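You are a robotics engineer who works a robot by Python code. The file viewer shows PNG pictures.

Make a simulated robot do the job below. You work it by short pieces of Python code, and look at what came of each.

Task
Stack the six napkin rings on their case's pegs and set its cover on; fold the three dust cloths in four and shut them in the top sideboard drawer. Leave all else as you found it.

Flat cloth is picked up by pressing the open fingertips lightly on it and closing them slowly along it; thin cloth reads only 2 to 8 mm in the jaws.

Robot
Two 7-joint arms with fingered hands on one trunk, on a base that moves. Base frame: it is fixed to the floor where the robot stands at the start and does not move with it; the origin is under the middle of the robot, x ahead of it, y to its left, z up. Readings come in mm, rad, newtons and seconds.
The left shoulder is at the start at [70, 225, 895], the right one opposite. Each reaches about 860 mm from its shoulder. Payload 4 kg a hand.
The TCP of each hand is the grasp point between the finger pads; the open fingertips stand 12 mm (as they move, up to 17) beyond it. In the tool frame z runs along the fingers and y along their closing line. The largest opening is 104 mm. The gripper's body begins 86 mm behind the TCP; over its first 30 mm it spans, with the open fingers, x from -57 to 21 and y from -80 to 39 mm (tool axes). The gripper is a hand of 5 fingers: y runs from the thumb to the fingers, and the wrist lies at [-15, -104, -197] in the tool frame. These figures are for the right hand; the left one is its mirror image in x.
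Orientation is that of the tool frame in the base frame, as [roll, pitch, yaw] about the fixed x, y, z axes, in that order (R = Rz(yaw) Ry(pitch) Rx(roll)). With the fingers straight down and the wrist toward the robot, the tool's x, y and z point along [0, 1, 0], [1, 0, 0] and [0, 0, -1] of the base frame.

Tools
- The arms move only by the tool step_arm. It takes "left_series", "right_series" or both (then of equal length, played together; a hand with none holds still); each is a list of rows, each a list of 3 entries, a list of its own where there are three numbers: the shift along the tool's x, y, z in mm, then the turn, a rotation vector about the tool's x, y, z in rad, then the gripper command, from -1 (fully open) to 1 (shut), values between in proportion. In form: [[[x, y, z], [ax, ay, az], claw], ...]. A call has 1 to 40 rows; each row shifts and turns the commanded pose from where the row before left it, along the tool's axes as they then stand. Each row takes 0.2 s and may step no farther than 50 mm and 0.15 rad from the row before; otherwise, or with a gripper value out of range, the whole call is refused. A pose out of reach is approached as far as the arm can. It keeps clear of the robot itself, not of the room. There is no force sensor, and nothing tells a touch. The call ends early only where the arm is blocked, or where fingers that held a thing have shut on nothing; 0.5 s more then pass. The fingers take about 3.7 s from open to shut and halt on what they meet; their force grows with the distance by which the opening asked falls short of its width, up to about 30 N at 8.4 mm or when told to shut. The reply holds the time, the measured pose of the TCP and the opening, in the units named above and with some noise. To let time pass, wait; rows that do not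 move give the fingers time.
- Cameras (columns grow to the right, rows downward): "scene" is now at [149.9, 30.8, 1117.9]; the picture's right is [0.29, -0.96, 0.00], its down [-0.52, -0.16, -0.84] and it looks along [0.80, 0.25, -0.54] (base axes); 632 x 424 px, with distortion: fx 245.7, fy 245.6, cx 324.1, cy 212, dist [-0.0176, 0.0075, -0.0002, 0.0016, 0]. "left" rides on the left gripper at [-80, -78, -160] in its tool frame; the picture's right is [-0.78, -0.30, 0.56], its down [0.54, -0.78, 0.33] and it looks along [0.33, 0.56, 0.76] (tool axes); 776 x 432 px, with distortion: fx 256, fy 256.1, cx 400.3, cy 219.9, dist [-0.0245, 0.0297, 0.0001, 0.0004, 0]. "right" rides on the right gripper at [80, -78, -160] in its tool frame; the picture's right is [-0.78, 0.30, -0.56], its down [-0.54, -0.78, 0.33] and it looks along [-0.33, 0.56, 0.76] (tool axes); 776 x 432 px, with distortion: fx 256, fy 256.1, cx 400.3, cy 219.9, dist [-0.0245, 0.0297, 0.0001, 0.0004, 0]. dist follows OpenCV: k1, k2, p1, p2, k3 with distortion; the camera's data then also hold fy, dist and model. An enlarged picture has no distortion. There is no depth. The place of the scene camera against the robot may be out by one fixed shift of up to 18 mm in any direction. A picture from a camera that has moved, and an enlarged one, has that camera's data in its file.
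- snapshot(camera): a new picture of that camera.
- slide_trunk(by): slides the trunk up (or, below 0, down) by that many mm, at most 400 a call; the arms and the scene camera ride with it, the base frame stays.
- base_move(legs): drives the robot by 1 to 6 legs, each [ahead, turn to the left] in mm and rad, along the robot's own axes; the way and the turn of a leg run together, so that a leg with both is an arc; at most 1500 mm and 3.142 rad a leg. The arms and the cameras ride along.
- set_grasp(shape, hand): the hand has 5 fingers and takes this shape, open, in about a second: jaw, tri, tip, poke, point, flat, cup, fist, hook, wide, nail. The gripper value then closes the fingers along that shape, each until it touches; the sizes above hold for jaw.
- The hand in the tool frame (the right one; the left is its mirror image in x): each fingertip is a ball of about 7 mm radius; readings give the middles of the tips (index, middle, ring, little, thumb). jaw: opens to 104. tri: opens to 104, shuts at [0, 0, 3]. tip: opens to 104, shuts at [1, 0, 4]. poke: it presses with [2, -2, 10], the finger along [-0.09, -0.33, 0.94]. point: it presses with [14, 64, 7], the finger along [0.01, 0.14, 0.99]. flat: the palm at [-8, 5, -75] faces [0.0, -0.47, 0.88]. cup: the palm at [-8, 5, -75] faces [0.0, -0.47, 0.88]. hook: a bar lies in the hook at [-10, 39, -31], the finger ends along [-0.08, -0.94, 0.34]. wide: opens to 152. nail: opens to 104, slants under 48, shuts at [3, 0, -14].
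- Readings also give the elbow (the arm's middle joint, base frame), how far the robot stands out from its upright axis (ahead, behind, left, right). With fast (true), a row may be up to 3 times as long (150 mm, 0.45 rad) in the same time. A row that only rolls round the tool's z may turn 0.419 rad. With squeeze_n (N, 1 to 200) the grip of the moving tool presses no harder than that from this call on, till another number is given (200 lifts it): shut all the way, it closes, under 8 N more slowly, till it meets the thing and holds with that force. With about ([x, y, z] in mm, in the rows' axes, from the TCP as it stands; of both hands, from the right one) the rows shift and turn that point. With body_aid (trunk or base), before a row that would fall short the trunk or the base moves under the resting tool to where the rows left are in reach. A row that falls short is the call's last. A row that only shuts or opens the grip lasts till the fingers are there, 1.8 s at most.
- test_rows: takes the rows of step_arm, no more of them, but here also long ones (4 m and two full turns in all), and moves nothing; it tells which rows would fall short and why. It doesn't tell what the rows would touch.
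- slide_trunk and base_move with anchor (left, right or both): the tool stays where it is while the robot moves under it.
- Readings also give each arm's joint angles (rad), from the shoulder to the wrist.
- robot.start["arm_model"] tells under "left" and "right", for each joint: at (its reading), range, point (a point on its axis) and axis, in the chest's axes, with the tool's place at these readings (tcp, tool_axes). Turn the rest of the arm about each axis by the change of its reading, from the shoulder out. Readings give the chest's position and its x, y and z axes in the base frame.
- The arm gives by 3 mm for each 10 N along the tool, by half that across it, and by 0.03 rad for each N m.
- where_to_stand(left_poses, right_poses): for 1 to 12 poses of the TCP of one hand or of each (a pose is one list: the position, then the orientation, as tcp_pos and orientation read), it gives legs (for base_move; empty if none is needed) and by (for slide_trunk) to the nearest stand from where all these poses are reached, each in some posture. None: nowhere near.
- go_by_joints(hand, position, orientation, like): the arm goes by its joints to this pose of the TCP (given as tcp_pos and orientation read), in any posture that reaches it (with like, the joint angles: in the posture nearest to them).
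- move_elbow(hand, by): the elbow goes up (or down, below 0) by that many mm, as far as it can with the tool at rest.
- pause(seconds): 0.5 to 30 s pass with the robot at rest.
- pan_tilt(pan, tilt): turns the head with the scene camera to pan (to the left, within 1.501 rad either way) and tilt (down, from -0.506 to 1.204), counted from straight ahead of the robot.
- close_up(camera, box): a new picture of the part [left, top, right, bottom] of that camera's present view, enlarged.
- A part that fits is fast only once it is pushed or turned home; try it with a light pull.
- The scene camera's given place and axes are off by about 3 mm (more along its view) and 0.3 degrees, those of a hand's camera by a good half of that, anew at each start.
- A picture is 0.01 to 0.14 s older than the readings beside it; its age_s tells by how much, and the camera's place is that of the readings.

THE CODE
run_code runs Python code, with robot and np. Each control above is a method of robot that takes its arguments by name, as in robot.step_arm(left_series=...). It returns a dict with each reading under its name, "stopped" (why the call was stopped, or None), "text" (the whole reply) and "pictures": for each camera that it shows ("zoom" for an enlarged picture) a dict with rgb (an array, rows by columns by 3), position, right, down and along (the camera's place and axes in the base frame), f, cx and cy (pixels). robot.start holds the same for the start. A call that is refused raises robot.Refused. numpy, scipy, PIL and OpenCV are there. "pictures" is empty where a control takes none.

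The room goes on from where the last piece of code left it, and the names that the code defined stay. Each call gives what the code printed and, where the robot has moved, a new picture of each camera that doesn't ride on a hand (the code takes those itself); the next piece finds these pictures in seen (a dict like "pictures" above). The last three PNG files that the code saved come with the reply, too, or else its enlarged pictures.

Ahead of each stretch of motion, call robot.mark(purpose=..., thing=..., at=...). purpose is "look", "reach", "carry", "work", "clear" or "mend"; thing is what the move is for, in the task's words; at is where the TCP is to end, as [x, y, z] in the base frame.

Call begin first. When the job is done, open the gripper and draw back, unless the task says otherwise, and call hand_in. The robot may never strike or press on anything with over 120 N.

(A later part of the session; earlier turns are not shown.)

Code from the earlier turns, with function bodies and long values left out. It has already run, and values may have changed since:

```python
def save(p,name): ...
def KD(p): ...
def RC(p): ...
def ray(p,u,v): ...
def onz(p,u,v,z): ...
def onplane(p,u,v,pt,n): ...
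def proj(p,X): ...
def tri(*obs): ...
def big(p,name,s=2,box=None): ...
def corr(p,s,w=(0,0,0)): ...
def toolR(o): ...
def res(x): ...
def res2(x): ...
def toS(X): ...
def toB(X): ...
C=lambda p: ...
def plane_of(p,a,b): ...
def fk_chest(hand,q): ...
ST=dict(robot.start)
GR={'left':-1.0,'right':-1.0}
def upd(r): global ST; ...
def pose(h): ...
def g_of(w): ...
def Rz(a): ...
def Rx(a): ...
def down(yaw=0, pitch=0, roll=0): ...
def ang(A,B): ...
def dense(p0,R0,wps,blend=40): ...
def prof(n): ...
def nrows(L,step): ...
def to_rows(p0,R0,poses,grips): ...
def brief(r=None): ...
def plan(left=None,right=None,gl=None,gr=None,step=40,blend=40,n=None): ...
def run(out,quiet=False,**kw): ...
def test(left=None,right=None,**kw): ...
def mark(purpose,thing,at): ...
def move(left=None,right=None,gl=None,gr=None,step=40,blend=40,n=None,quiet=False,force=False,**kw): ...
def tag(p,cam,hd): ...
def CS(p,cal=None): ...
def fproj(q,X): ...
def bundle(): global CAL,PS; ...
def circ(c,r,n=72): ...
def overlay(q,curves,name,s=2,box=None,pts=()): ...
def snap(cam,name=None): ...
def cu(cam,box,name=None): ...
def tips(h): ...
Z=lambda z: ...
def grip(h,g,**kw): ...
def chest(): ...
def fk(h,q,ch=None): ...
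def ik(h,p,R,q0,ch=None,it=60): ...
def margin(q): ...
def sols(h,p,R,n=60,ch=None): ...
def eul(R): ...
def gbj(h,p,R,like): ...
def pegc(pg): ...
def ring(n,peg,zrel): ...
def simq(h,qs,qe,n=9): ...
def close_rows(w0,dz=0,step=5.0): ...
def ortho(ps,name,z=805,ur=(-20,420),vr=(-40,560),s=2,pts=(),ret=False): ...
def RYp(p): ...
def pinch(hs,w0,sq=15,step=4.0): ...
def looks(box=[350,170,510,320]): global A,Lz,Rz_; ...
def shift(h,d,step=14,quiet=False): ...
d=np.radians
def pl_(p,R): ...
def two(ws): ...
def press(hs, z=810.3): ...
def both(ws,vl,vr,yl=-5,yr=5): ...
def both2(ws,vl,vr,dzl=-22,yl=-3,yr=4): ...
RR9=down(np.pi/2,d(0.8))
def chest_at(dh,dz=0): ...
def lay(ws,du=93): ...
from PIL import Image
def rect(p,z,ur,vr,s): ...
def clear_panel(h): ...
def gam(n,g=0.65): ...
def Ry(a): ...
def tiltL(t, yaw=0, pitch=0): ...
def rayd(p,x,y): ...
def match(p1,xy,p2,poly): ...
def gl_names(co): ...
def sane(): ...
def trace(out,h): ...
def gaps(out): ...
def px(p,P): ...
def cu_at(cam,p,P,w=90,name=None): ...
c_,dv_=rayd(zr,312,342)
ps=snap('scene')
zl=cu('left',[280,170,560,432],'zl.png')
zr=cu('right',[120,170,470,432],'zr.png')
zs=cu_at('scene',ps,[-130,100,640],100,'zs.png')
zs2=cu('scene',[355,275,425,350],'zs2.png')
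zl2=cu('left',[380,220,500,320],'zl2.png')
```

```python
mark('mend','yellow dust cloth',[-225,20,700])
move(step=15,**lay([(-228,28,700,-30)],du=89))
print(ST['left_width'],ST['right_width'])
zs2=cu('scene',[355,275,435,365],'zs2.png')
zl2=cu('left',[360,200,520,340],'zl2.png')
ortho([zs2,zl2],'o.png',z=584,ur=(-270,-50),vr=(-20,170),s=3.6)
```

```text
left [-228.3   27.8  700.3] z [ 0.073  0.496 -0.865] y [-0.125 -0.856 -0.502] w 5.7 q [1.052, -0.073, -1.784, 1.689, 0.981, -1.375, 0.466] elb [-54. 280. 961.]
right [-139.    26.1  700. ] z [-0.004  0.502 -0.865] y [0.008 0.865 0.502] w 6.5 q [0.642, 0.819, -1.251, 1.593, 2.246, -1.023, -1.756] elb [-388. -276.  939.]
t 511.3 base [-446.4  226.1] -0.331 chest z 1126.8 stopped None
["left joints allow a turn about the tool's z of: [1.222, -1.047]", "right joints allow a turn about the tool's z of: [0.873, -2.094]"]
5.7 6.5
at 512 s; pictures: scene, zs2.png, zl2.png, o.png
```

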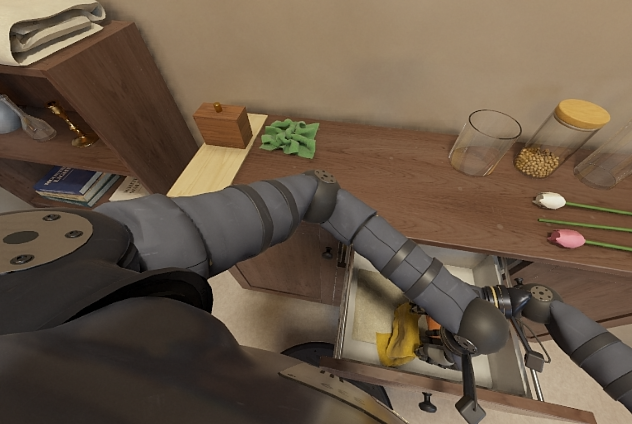

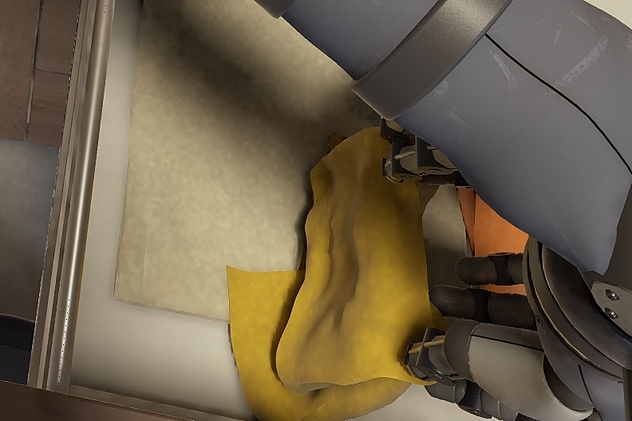

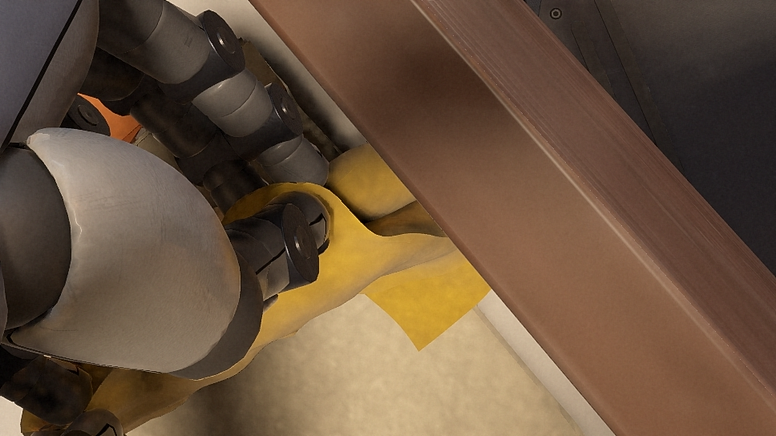

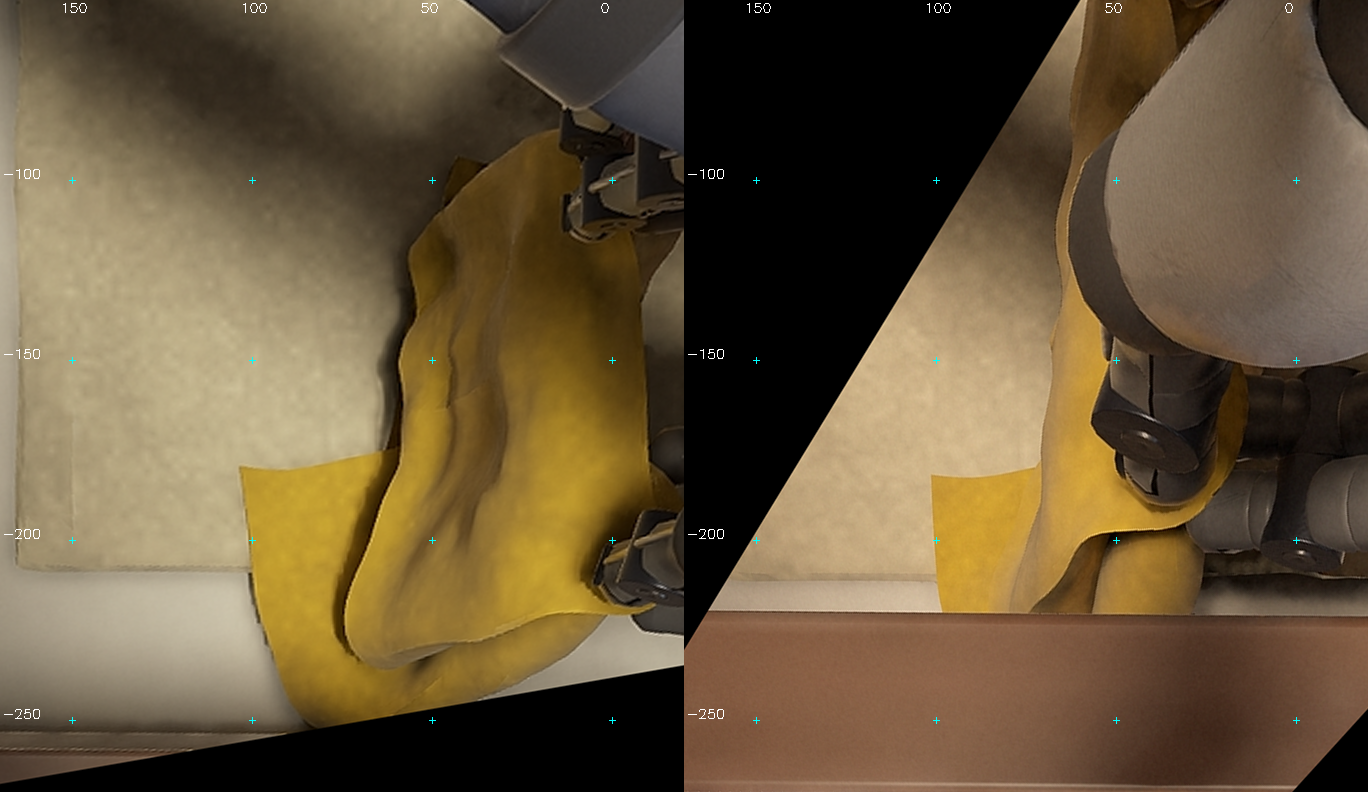

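```python
mark('mend','yellow dust cloth',[110,160,1110])
W=lay([(-195,55,830,-22),(-150,100,1010,-10),(-20,150,1095,0),(45,160,1110,0)],du=89)
test(step=40,**W)
move(step=40,**W)
print(ST['left_width'],ST['right_width'])
pl=snap('left'); pr=snap('right'); ps=snap('scene')
zl=cu('left',[280,170,560,400],'zl.png'); zr=cu('right',[200,220,470,400],'zr.png')
zs=cu_at('scene',ps,[85,160,1020],170,'zs.png')
```

```text
16 every row is in reach
left fingertips at the last pose, as now bent (base frame): [[540.0, 340.0, 1105.0], [553.0, 349.0, 1105.0], [566.0, 360.0, 1108.0], [580.0, 365.0, 1120.0], [537.0, 354.0, 1109.0]]
right fingertips at the last pose, as now bent (base frame): [[599.0, 407.0, 1107.0], [615.0, 414.0, 1108.0], [629.0, 420.0, 1111.0], [641.0, 431.0, 1123.0], [610.0, 398.0, 1111.0]]
left [  46.3  162.7 1108.9] z [-0.005 -0.001 -1.   ] y [-0.14  -0.99   0.002] w 5.7 q [1.443, 0.618, -0.801, 1.717, 1.758, -1.649, -0.244] elb [  13.  493. 1106.]
right [ 132.3  161.  1111. ] z [ 0.002 -0.002 -1.   ] y [-0.008  1.    -0.002] w 6.5 q [1.855, -0.197, -1.426, 0.476, 2.22, -1.592, -1.115] elb [-136.  -32. 1220.]
t 515.2 base [-446.4  226.1] -0.331 chest z 1127.5 stopped None
["left joints allow a turn about the tool's z of: [1.222, -2.793]", "right joints allow a turn about the tool's z of: [1.745, 0.0]"]
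5.7 6.5
at 517 s; pictures: scene, zl.png, zr.png, zs.png
```

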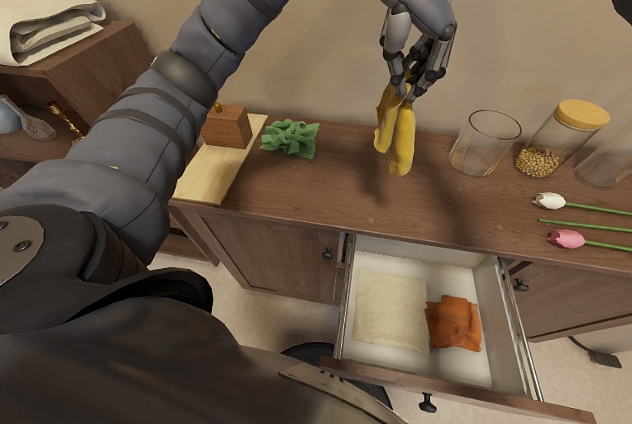

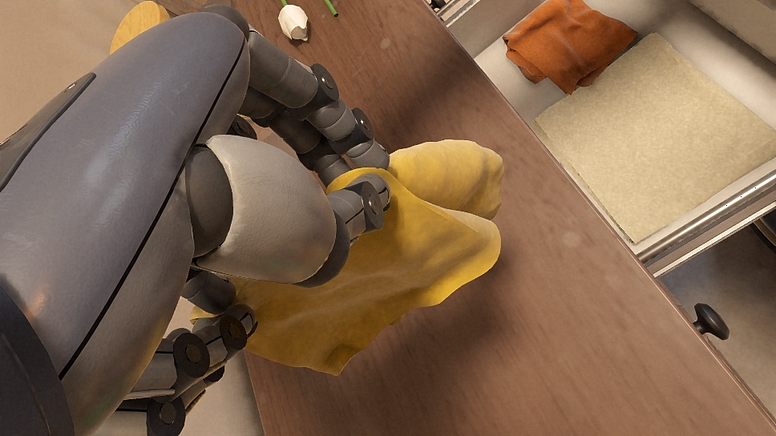

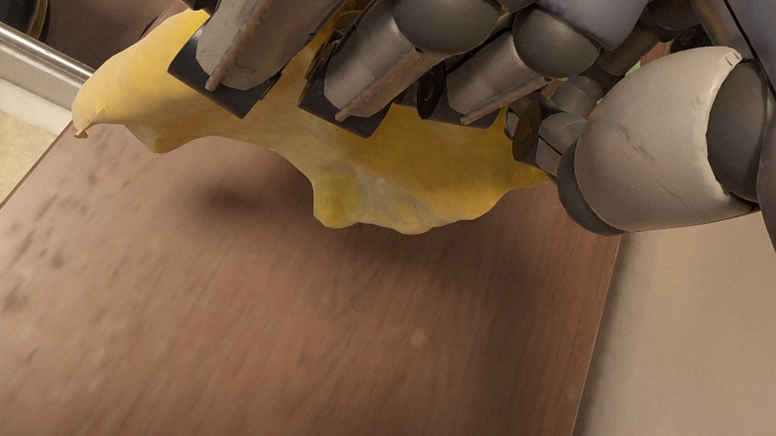

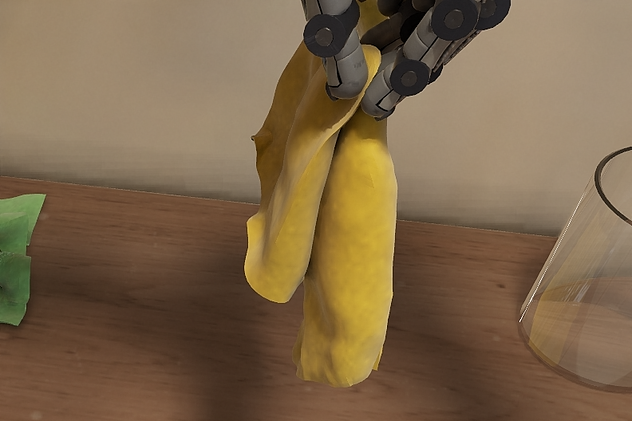

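```python
run({'left_series':[[[0,0,0],[0,0,0],g_of(36)]]},quiet=True); GR['left']=g_of(36)
move(left=[([35,235,1112],down(d(-85),d(5))),([70,345,1060],down(d(-60),d(20)))],right=[([132,160,1111],RR9),([135,130,1115],down(d(85),d(3)))],step=30)
print(ST['left_width'],ST['right_width'])
pl=snap('left','l.png'); pr=snap('right','r.png'); ps=snap('scene')
zs=cu_at('scene',ps,[130,130,980],200,'zs.png')
```

```text
left [  69.7  344.8 1059.2] z [ 0.174 -0.294 -0.94 ] y [ 0.473 -0.812  0.342] w 35.7 q [0.777, 1.665, -0.527, 2.199, 1.927, -0.747, -0.18] elb [-202.  726. 1155.]
right [ 134.9  129.8 1115.2] z [ 0.01   0.048 -0.999] y [0.094 0.994 0.049] w 6.5 q [1.829, -0.044, -1.401, 0.661, 2.206, -1.503, -1.004] elb [-143.  -83. 1215.]
t 521.4 base [-446.4  226.1] -0.331 chest z 1127.6 stopped None
["left joints allow a turn about the tool's z of: [3.142, -2.618]", "right joints allow a turn about the tool's z of: [2.269, -0.175]"]
35.7 6.5
at 524 s; pictures: scene, l.png, r.png, zs.png
```

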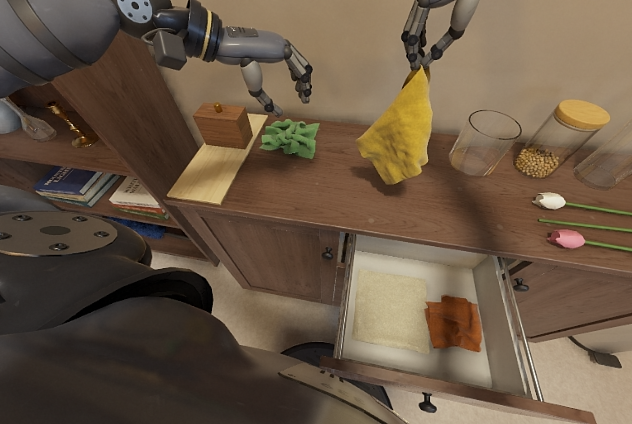

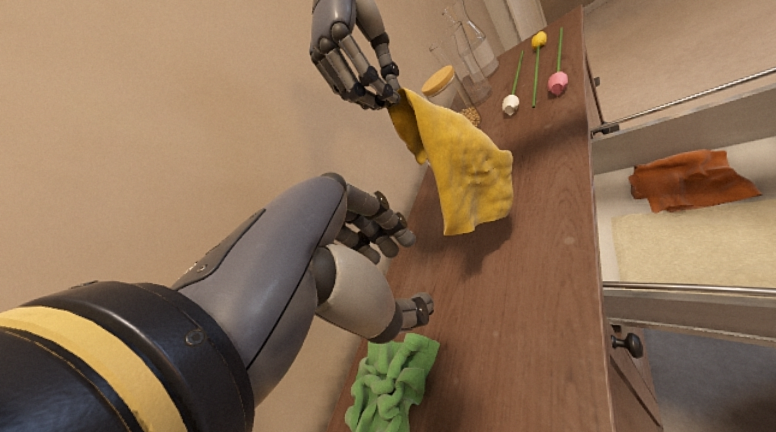

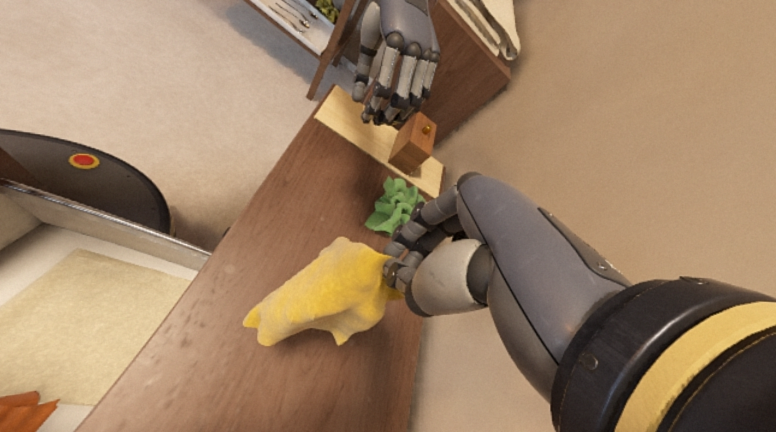

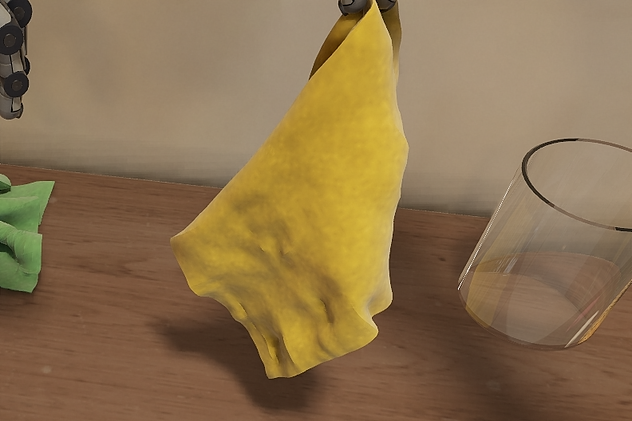

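```python
zl=cu('left',[360,70,560,250],'zl.png')
zr=cu('right',[225,220,425,360],'zr.png')
zs=cu('scene',[345,60,450,190],'zs.png')
```

```text
at 526 s; pictures: zl.png, zr.png, zs.png
```

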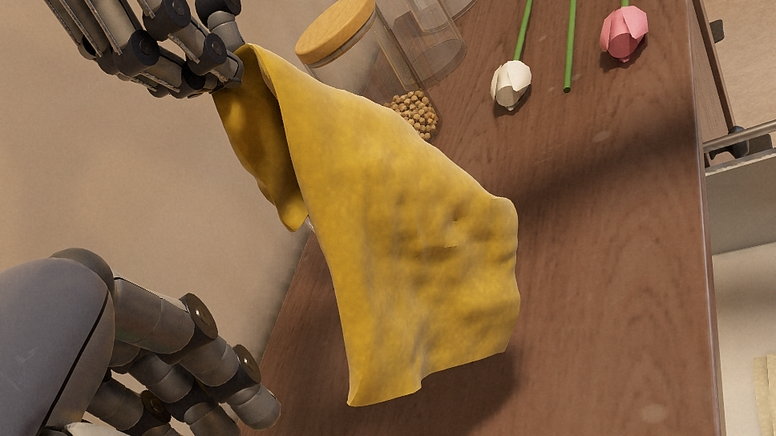

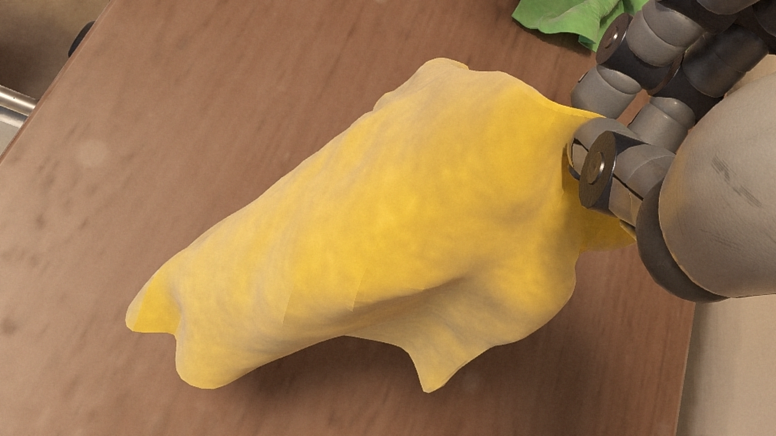

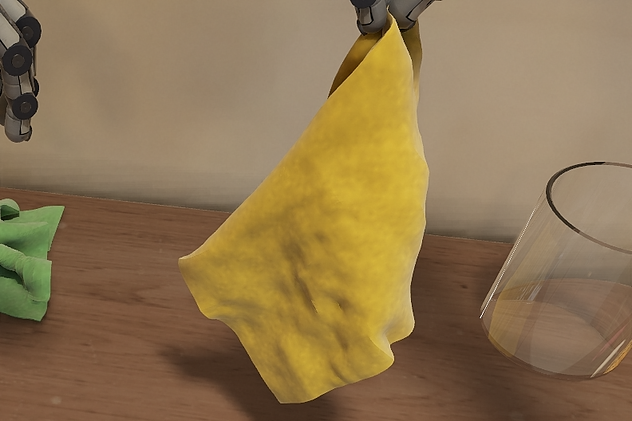

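```python
print('left tip',tri((CS(zl),348,404),(CS(zs),178,260)))
print('bottom',tri((CS(zl),505,352),(CS(zs),281,402)))
print('right a',tri((CS(zl),515,205),(CS(zs),393,362),(CS(zr),128,325)))
print('right b',tri((CS(zs),413,332),(CS(zr),200,386)))
print('notch',tri((CS(zl),420,390),(CS(zs),210,317)))
c_,dv_=rayd(zr,426,391); print([ (c_+dv_*t).round() for t in (260,300,340,380,420)])
c_,dv_=rayd(zl,293,230); print([ (c_+dv_*t).round() for t in (340,380,420,460)])
```

```text
left tip (array([147.198, 229.009, 938.305]), [0.6, 0.6])
bottom (array([ 97.303, 139.133, 857.861]), [1.0, 1.0])
right a (array([ 68.638,  83.876, 934.108]), [3.7, 3.4, 0.6])
right b (array([ 97.924,  70.798, 940.183]), [0.8, 0.8])
notch (array([122.551, 201.237, 908.924]), [1.2, 1.2])
[array([ 142.,   80., 1030.]), array([157.,  84., 993.]), array([172.,  88., 956.]), array([186.,  92., 919.]), array([201.,  96., 882.])]
[array([ 135.,  181., 1034.]), array([ 158.,  154., 1017.]), array([ 181.,  126., 1000.]), array([204.,  98., 982.])]
at 526 s; pictures: none, as the robot has not moved
```

```python
Lp=[([150,335,1040],down(d(-90),d(35))),([170,270,1015],down(d(-115),d(50)))]
Rp=[([40,110,1125],down(d(100),d(3)))]
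test(left=Lp,right=Rp,step=30)
move(left=Lp,right=Rp,step=28)
pl=snap('left','l.png'); ps=snap('scene')
zl=cu_at('left',pl,[60,120,1000],300,'zl.png')
zs=cu_at('scene',ps,[40,110,980],200,'zs.png')
```

```text
14 every row is in reach
left fingertips at the last pose, as now bent (base frame): [[575.0, 491.0, 1032.0], [592.0, 494.0, 1032.0], [607.0, 500.0, 1035.0], [622.0, 510.0, 1045.0], [575.0, 525.0, 993.0]]
right fingertips at the last pose, as now bent (base frame): [[552.0, 311.0, 1122.0], [567.0, 320.0, 1123.0], [579.0, 328.0, 1126.0], [590.0, 341.0, 1138.0], [564.0, 303.0, 1125.0]]
left [ 169.7  270.1 1016. ] z [-0.325 -0.696 -0.641] y [-0.269 -0.581  0.768] w 35.7 q [1.04, 0.717, -0.606, 0.948, 2.445, -1.717, -1.374] elb [ -22.  536. 1012.]
right [  40.2  109.7 1125. ] z [-0.013  0.052 -0.999] y [-0.173  0.984  0.054] w 6.5 q [1.806, 0.202, -1.337, 1.134, 2.283, -1.559, -0.991] elb [-169. -160. 1209.]
t 529.0 base [-446.4  226.1] -0.331 chest z 1127.7 stopped None
["left joints allow a turn about the tool's z of: [0.349, -4.189]", "right joints allow a turn about the tool's z of: [3.142, -0.698]"]
at 530 s; pictures: scene, l.png, zl.png, zs.png
```

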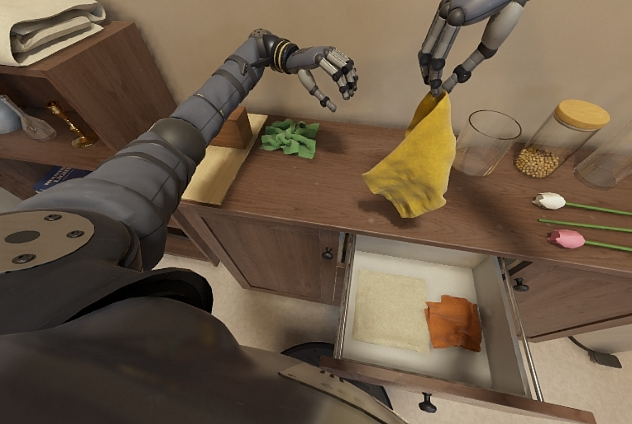

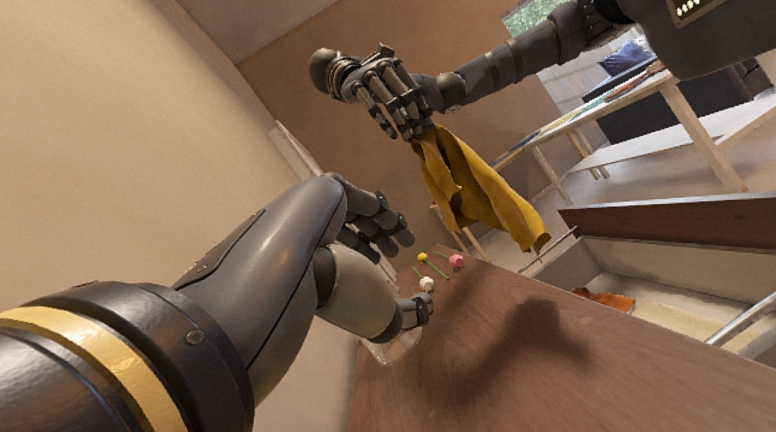

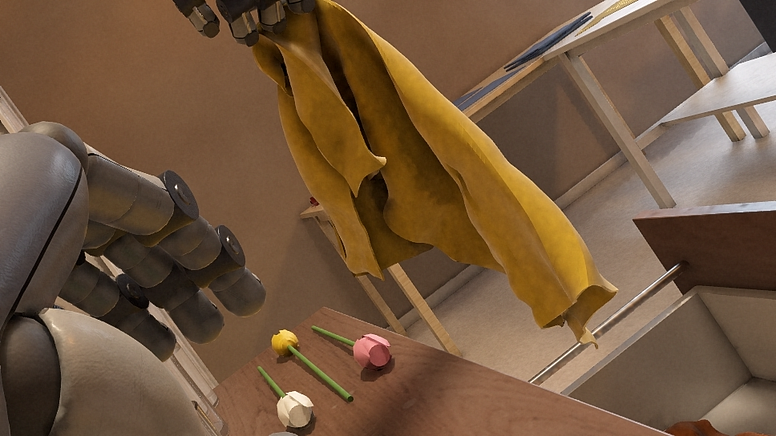

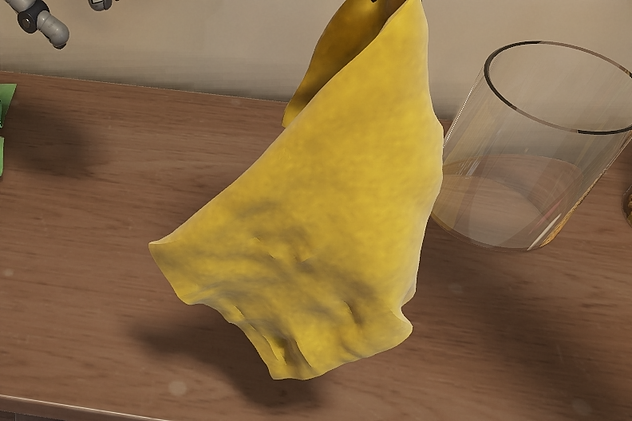

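```python
zl=cu('left',[395,115,565,265],'zl.png'); gam('zl.png',0.7)
zl2=cu('left',[410,140,500,240],'zl2.png'); gam('zl2.png',0.7)
pr=snap('right'); zr=cu('right',[225,220,445,380],'zr.png')
zs2=cu('scene',[395,85,455,145])
```

```text
at 530 s; pictures: zl.png, zl2.png, zr.png
```

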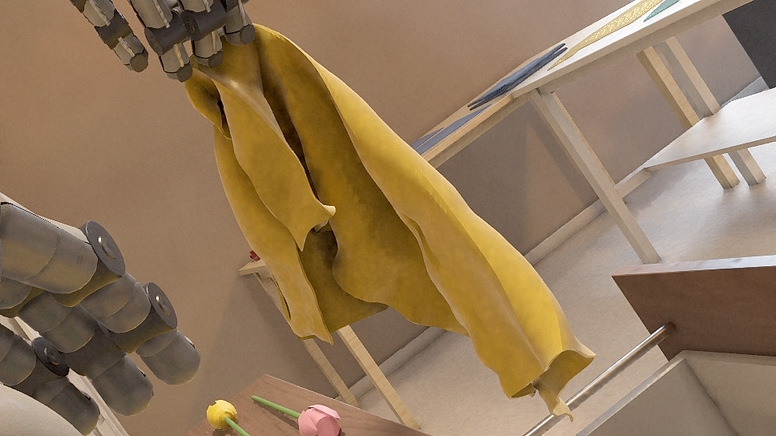

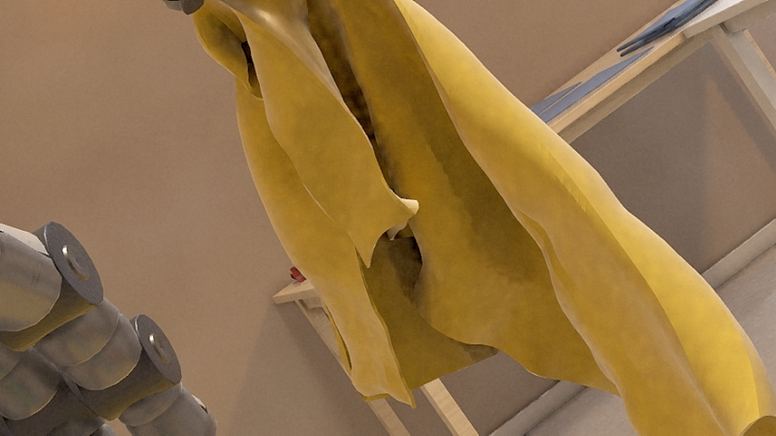

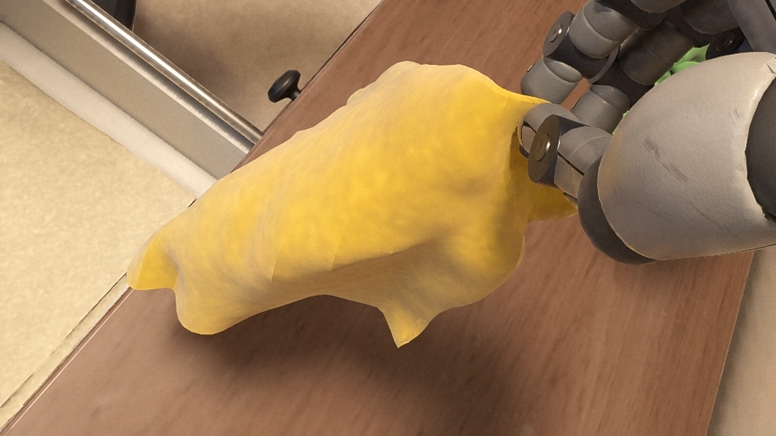

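```python
print('c4',tri((CS(zl),331,344),(CS(zr),399,347)))
print('c1 a',tri((CS(zl),301,250),(CS(zs),283,125)))
print('c1 b',tri((CS(zl),333,211),(CS(zs),283,125)))
for xy in ((301,250),(333,211),(260,195),(228,135),(572,420)):
    c_,dv_=rayd(zl,*xy); print(xy,[ (c_+dv_*t).round() for t in (300,330,360,390,420)])
Image.fromarray(zs2['rgb']).save('o.png')
```

```text
c4 (array([ 79.576,  80.915, 968.505]), [7.6, 7.6])
c1 a (array([  71.792,  138.083, 1019.596]), [3.0, 3.0])
c1 b (array([  53.287,  142.487, 1028.696]), [0.5, 0.5])
(301, 250) [array([  85.,  174., 1026.]), array([  76.,  146., 1023.]), array([  67.,  117., 1020.]), array([  59.,   89., 1016.]), array([  50.,   60., 1013.])]
(333, 211) [array([  67.,  180., 1032.]), array([  56.,  152., 1029.]), array([  46.,  124., 1026.]), array([  36.,   96., 1024.]), array([  25.,   68., 1021.])]
(260, 195) [array([  85.,  172., 1053.]), array([  76.,  144., 1053.]), array([  68.,  115., 1052.]), array([  59.,   86., 1052.]), array([  50.,   57., 1051.])]
(228, 135) [array([  82.,  174., 1080.]), array([  73.,  145., 1082.]), array([  64.,  117., 1084.]), array([  55.,   88., 1086.]), array([  47.,   60., 1088.])]
(572, 420) [array([ 53., 218., 927.]), array([ 41., 194., 914.]), array([ 29., 169., 900.]), array([ 17., 145., 887.]), array([  6., 121., 874.])]
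at 530 s; pictures: o.png
```

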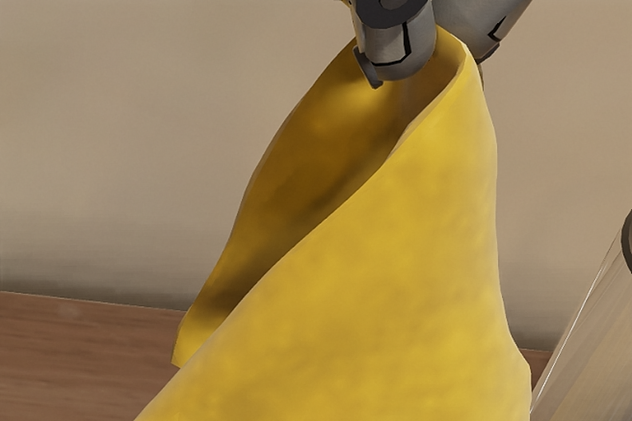

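```python
for roll,yw in ((70,-90),(60,-85),(50,-85)):
    Rg=Ry(d(roll))@down(d(yw),d(8))
    gp=np.array([66,138,1034.])
    Lp=[([165,205,1045],Ry(d(roll*0.55))@down(d(-100),d(28))),(gp-Rg[:,2]*50,Rg),(gp,Rg)]
    print(roll,Rg.round(2).T)
    test(left=Lp,step=25)
```

```text
70 [[ 0.34  0.   -0.94]
 [ 0.13 -0.99  0.05]
 [-0.93 -0.14 -0.34]]
22 every row is in reach
left fingertips at the last pose, as now bent (base frame): [[582.0, 321.0, 1038.0], [587.0, 325.0, 1022.0], [594.0, 330.0, 1009.0], [609.0, 339.0, 998.0], [549.0, 361.0, 1030.0]]
60 [[ 0.5   0.09 -0.86]
 [ 0.16 -0.99 -0.01]
 [-0.85 -0.14 -0.51]]
21 every row is in reach
left fingertips at the last pose, as now bent (base frame): [[582.0, 320.0, 1036.0], [588.0, 326.0, 1021.0], [597.0, 335.0, 1010.0], [612.0, 345.0, 1002.0], [549.0, 360.0, 1032.0]]
50 [[ 0.64  0.09 -0.76]
 [ 0.16 -0.99  0.02]
 [-0.75 -0.14 -0.65]]
19 every row is in reach
left fingertips at the last pose, as now bent (base frame): [[582.0, 320.0, 1035.0], [590.0, 328.0, 1023.0], [600.0, 337.0, 1013.0], [616.0, 348.0, 1009.0], [549.0, 360.0, 1030.0]]
at 530 s; pictures: scene
```

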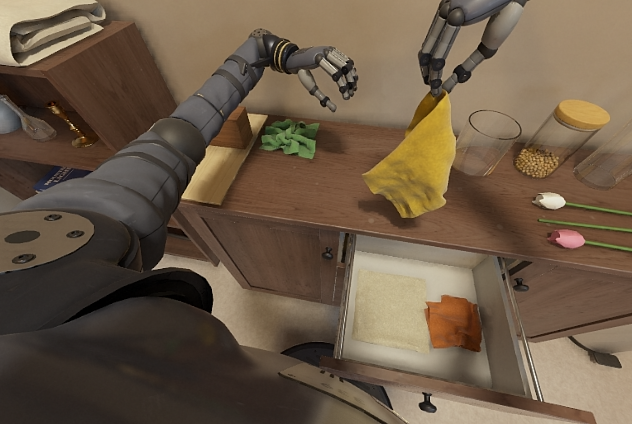

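```python
Rg=Ry(d(60))@down(d(-85),d(8)); gp=np.array([66,138,1034.])
mark('mend','yellow dust cloth',gp)
Lp=[([160,200,1050],Ry(d(33))@down(d(-100),d(28))),(gp-Rg[:,2]*42,Rg)]
move(left=Lp,gl=g_of(28),step=30)
zl=cu('left',[350,170,560,350],'zl.png'); gam('zl.png',0.7)
zs2=cu('scene',[385,85,455,150],'zs2.png'); gam('zs2.png',0.8)
```

```text
left [ 101.8  144.4 1054.6] z [-0.85  -0.136 -0.509] y [ 0.16  -0.987 -0.003] w 27.4 q [1.363, 0.51, -1.038, 0.979, 2.328, -1.662, -0.113] elb [  17.  457. 1076.]
right [  40.3  109.9 1125. ] z [-0.013  0.052 -0.999] y [-0.173  0.984  0.054] w 6.5 q [1.808, 0.201, -1.337, 1.133, 2.283, -1.56, -0.99] elb [-169. -160. 1208.]
t 533.5 base [-446.4  226.1] -0.331 chest z 1127.1 stopped None
["left joints allow a turn about the tool's z of: [0.698, -1.92]"]
at 534 s; pictures: scene, zl.png, zs2.png
```

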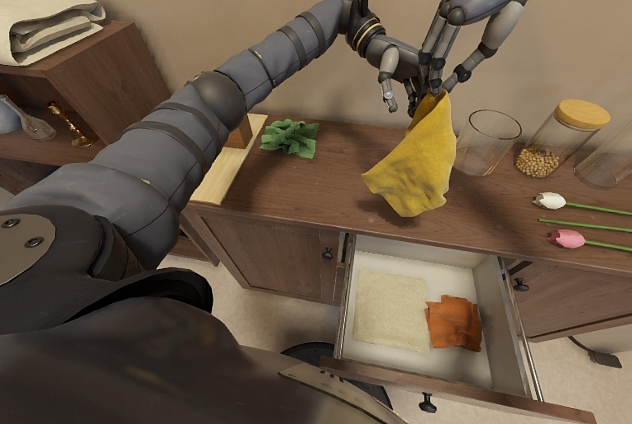

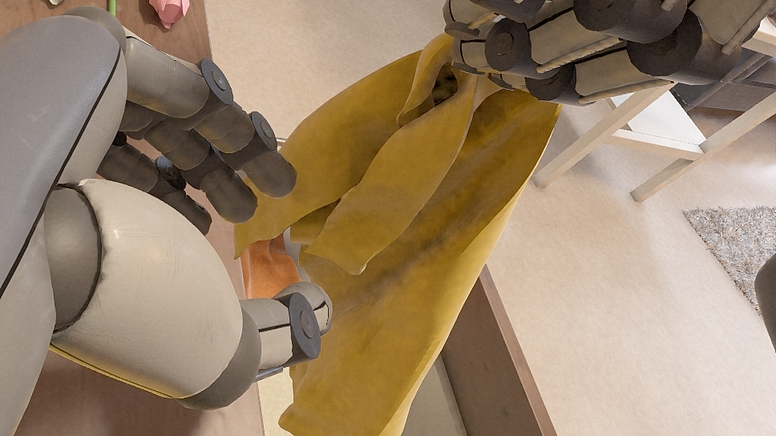

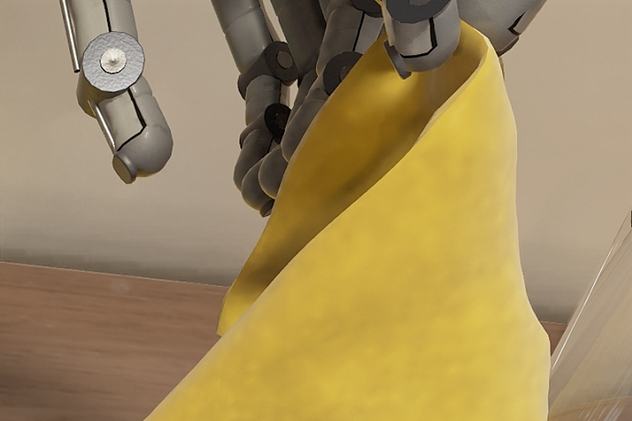

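```python
pa=tri((CS(zl),303,251),(CS(zl2),367,268)); pb_=tri((CS(zl),360,273),(CS(zl2),416,208)); print(pa,pb_)
print('edge',match(zl,(342,200),zl2,[(367,268),(350,237),(315,200),(275,140),(262,95)]))
print('edge',match(zl,(380,150),zl2,[(367,268),(350,237),(315,200),(275,140),(262,95)]))
print('fold',match(zl,(410,230),zl2,[(416,208),(385,180),(365,135),(330,80)]))
print('c4',tri((CS(zl),235,259),(CS(zl2),413,407)))
```

```text
(array([  71.391,  128.867, 1020.501]), [0.3, 0.3]) (array([  52.729,  140.547, 1027.454]), [0.7, 0.7])
edge (array([  71.4,  126.2, 1052.2]), 0.0, array([305., 185.]))
edge (array([  67.3,  120. , 1074.1]), 0.1, array([270., 123.]))
fold (array([  51.7,  140. , 1058.3]), 0.1, array([358., 124.]))
c4 (array([ 78.208, 107.311, 972.399]), [0.4, 0.4])
at 534 s; pictures: none, as the robot has not moved
```

```python
gp=np.array([63,133,1032.])
move(left=[(gp-Rg[:,2]*22,Rg),(gp,Rg)],gl=g_of(23),step=14)
zl0=cu('left',[350,170,560,350],'zl0.png'); gam('zl0.png',0.7)
grip('left',1.0,squeeze_n=16)
print(ST['left_width'],ST['left_fingertips'])
zl=cu('left',[350,170,560,350],'zl.png'); gam('zl.png',0.7)
zs2=cu('scene',[385,85,455,150],'zs2.png'); gam('zs2.png',0.8)
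```

```text
left [  62.2  132.6 1032.5] z [-0.851 -0.143 -0.504] y [ 0.167 -0.986 -0.002] w 22.8 q [1.264, 0.578, -1.026, 1.22, 2.318, -1.52, -0.042] elb [   8.  481. 1051.]
right [  40.2  109.8 1125. ] z [-0.013  0.052 -0.999] y [-0.173  0.984  0.054] w 6.5 q [1.808, 0.201, -1.337, 1.133, 2.283, -1.56, -0.99] elb [-169. -160. 1208.]
t 534.8 base [-446.4  226.1] -0.331 chest z 1127.1 stopped None
["left joints allow a turn about the tool's z of: [0.873, -2.269]"]
0.0 [[-7.8, 4.6, 4.9], [9.9, -1.7, 2.9], [27.0, 0.2, 0.4], [42.2, 1.7, -12.3], [-0.3, -1.0, 2.5]]
at 538 s; pictures: scene, zl0.png, zl.png, zs2.png
```

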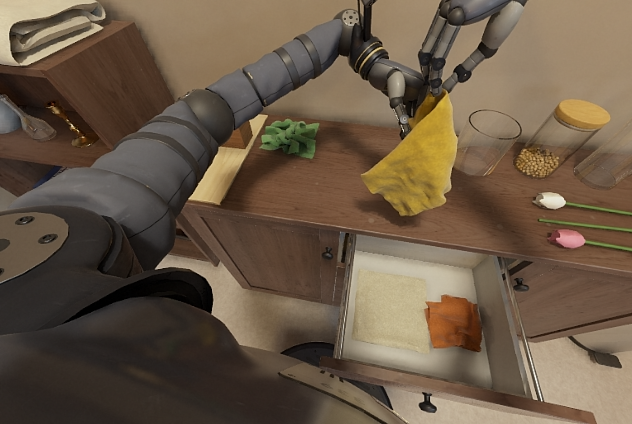

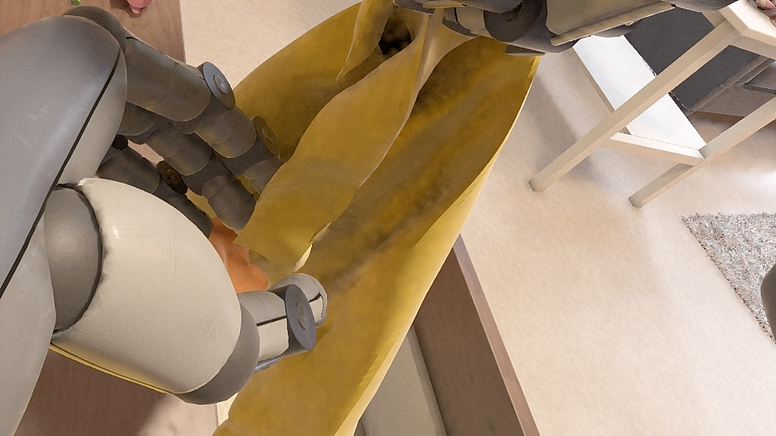

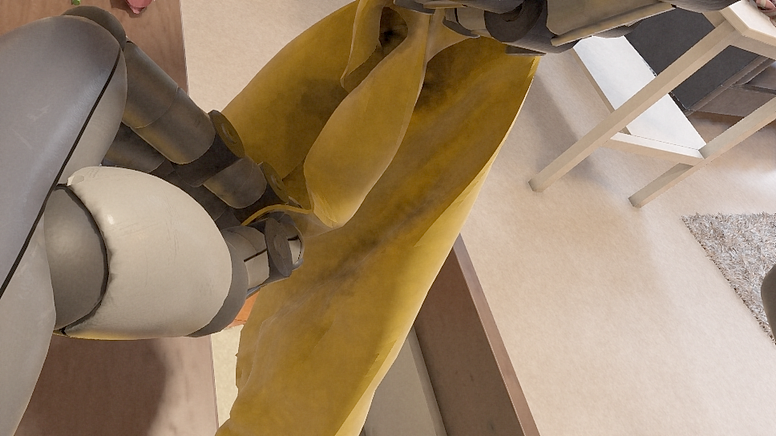

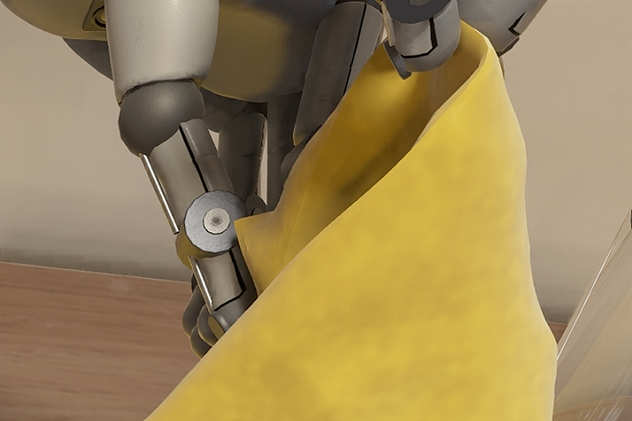

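```python
Lp=[([80,165,1110],Ry(d(42))@down(d(-86),d(15))),([70,175,1215],Ry(d(10))@down(d(-88),d(28)))]
Rp=[([40,100,1150],down(d(97),d(20))),([45,95,1180],down(d(90),d(38)))]
gaps(plan(left=Lp,right=Rp,step=25))
move(left=Lp,right=Rp,step=25)
run({'right_series':[[[0,0,0],[0,0,0],g_of(34)]]},quiet=True); GR['right']=g_of(34)
move(left=[([60,150,1220],down(d(-88),d(30)))],right=[([50,20,1150],down(d(70),d(45))),([70,-30,1030],tiltL(68,3))],step=35)
upd(robot.pause(seconds=0.5))
zr=cu('right',[0,0,460,400],'zr.png')
zs=cu('scene',[320,0,540,230],'zs.png')
pl=snap('left','l.png')
```

```text
tcp gap [95. 89. 83. 81. 80. 80. 79. 79. 79. 79. 81. 83. 86. 89. 91.]
cam gap [292. 296. 302. 311. 320. 329. 337. 345. 352. 360. 367. 375. 382. 388. 390.]
left [  70.1  174.5 1214.6] z [-0.133 -0.463 -0.876] y [ 0.113 -0.885  0.451] w 0.0 q [1.531, 0.848, -0.82, 1.667, 2.053, -1.237, -0.168] elb [ -12.  564. 1133.]
right [  45.1   95.2 1180.7] z [-0.003  0.618 -0.786] y [-0.003  0.786  0.618] w 6.5 q [1.546, 0.391, -1.04, 1.25, 2.478, -1.302, -0.96] elb [-194. -217. 1131.]
t 541.7 base [-446.4  226.1] -0.331 chest z 1128.2 stopped None
["left joints allow a turn about the tool's z of: [1.396, -3.316]", "right joints allow a turn about the tool's z of: [3.665, -0.873]"]
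left [  60.4  151.1 1220.1] z [ 0.016 -0.504 -0.864] y [ 0.028 -0.863  0.504] w 0.0 q [1.529, 0.834, -0.812, 1.768, 1.944, -1.134, -0.192] elb [ -10.  560. 1132.]
right [  69.9  -30.6 1029.7] z [ 0.004  0.928 -0.373] y [0.999 0.016 0.05 ] w 33.4 q [1.321, 0.901, -1.351, 1.621, 2.442, -0.597, 0.204] elb [-331. -315. 1078.]
t 548.2 base [-446.4  226.1] -0.331 chest z 1127.6 stopped None
["left joints allow a turn about the tool's z of: [2.443, -3.665]", "right joints allow a turn about the tool's z of: [2.443, -1.92]"]
at 551 s; pictures: scene, zr.png, zs.png, l.png
```

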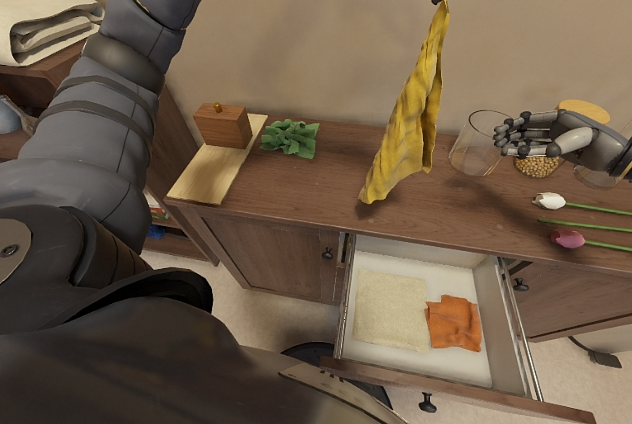

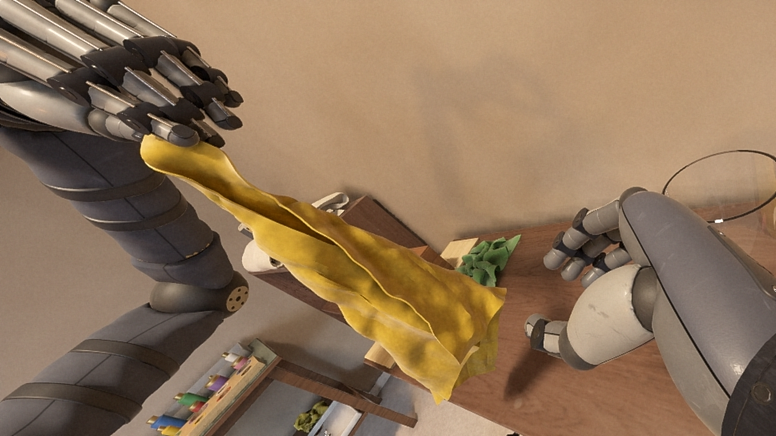

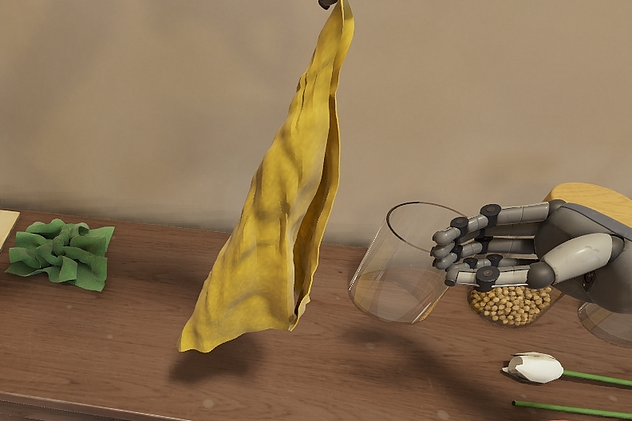

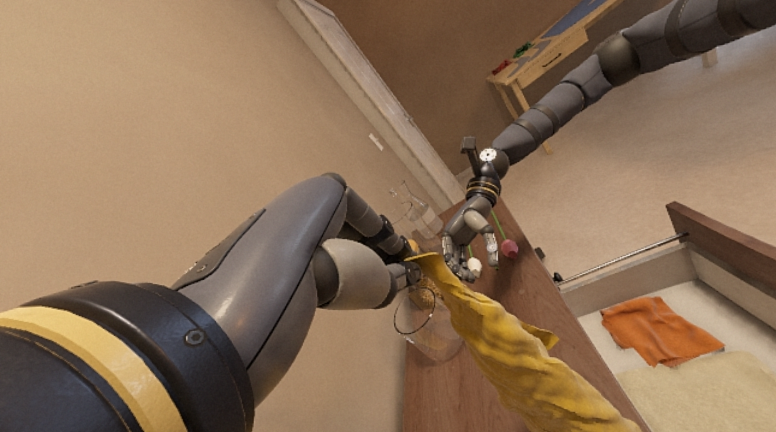

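```python
zr=cu('right',[190,240,370,385],'zr.png'); gam('zr.png',0.8)
zs=cu('scene',[385,105,465,190],'zs.png'); gam('zs.png',0.85)
zl=cu('left',[480,290,600,400],'zl.png')
```

```text
at 552 s; pictures: zr.png, zs.png, zl.png
```

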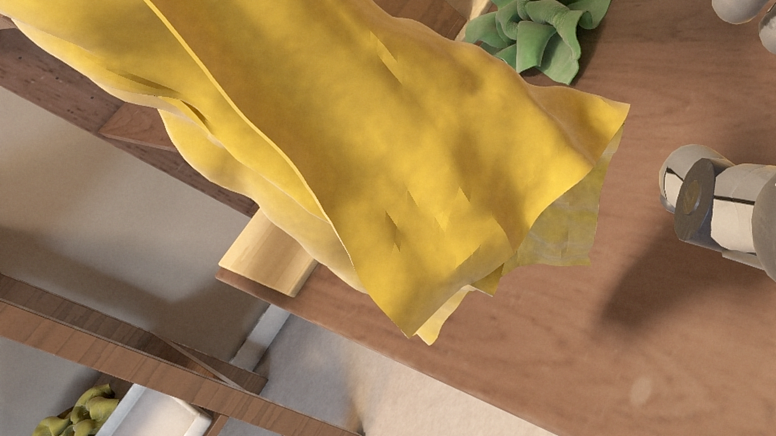

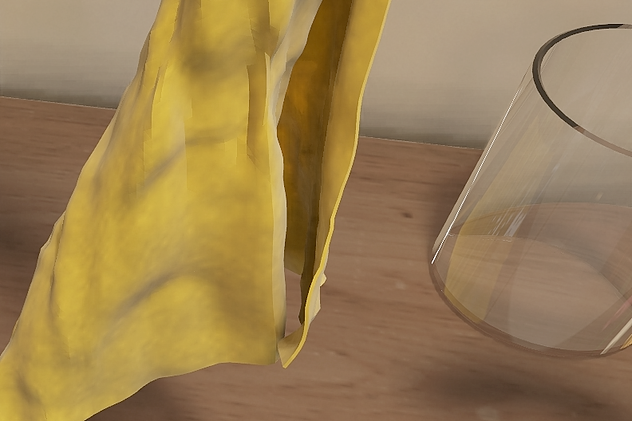

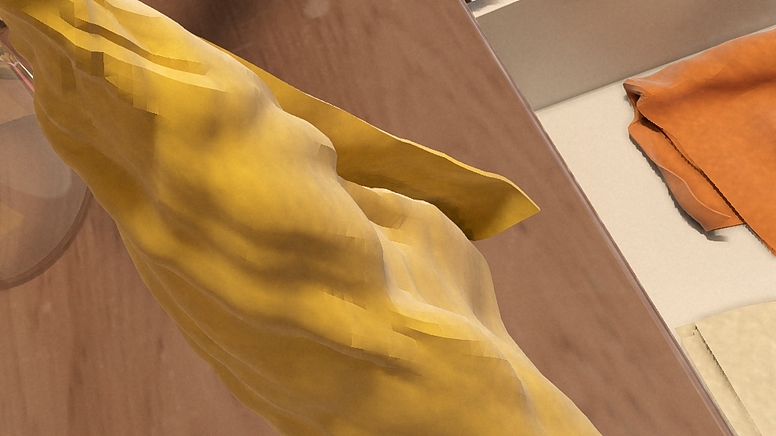

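```python
print('corner',tri((CS(zr),410,337),(CS(zs),285,367),(CS(zl),540,209)))
eg=[(285,367),(305,335),(318,270),(345,185),(357,145),(362,90),(392,0)]
for xy in ((365,290),(330,220),(290,160),(230,105)): print(xy,match(zr,xy,zs,eg))
print('low',match(zr,(460,268),zl,[(540,209),(500,230),(470,241)]))
print('low',match(zr,(500,232),zs,[(305,335),(322,305),(326,280)]))
print('next',tri((CS(zr),430,344),(CS(zs),277,363)), match(zr,(430,344),zs,[(277,363),(220,364),(150,383),(90,421)]))
print('near flap',match(zr,(345,270),zs,[(277,363),(283,250),(283,170),(275,130)]))
```

```text
corner (array([ -1.312, 106.78 , 983.797]), [1.1, 1.3, 1.6])
(365, 290) (array([   5.4,  105.7, 1007.8]), 0.1, array([310., 308.]))
(330, 220) (array([  17.5,  106.1, 1031.2]), 0.0, array([330., 231.]))
(290, 160) (array([  26. ,  106.1, 1053.2]), 0.1, array([352., 160.]))
(230, 105) (array([  31. ,  110.6, 1076.1]), 0.0, array([363.,  86.]))
low (array([ 21.8, 106.1, 978.9]), 2.7, array([470., 241.]))
low (array([ 38.2,  91. , 982.4]), 0.0, array([322., 302.]))
next (array([  2.903, 106.794, 977.673]), [4.0, 4.0]) (array([  4.8, 166. , 933.7]), 2.6, array([ 90., 421.]))
near flap (array([   8.2,  116.6, 1011.2]), 0.4, array([281., 292.]))
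at 552 s; pictures: none, as the robot has not moved
```

```python
move(left=[([50,175,1220],down(d(-2),d(30)))],right=[([90,-10,1025],tiltL(70,0))],gr=g_of(24),step=25)
upd(robot.pause(seconds=1.0))
pr=snap('right','r.png'); ps=snap('scene')
zr=cu_at('right',pr,[95,115,1000],200,'zr.png'); gam('zr.png',0.8)
zs=cu_at('scene',ps,[95,115,1000],100,'zs.png'); gam('zs.png',0.85)
```

```text
left [  49.5  175.  1220.3] z [ 0.502 -0.014 -0.865] y [ 0.864 -0.034  0.502] w 0.0 q [2.211, 0.557, -1.463, 2.128, 1.101, -1.925, 1.639] elb [ -37.  488. 1303.]
right [  90.   -10.4 1025. ] z [ 0.003  0.938 -0.347] y [ 1.    -0.001  0.005] w 22.8 q [1.339, 0.824, -1.384, 1.576, 2.419, -0.565, 0.278] elb [-307. -304. 1077.]
t 557.1 base [-446.4  226.1] -0.331 chest z 1127.7 stopped None
["left joints allow a turn about the tool's z of: [4.189, -1.92]", "right joints allow a turn about the tool's z of: [2.269, -1.745]"]
at 558 s; pictures: scene, r.png, zr.png, zs.png
```

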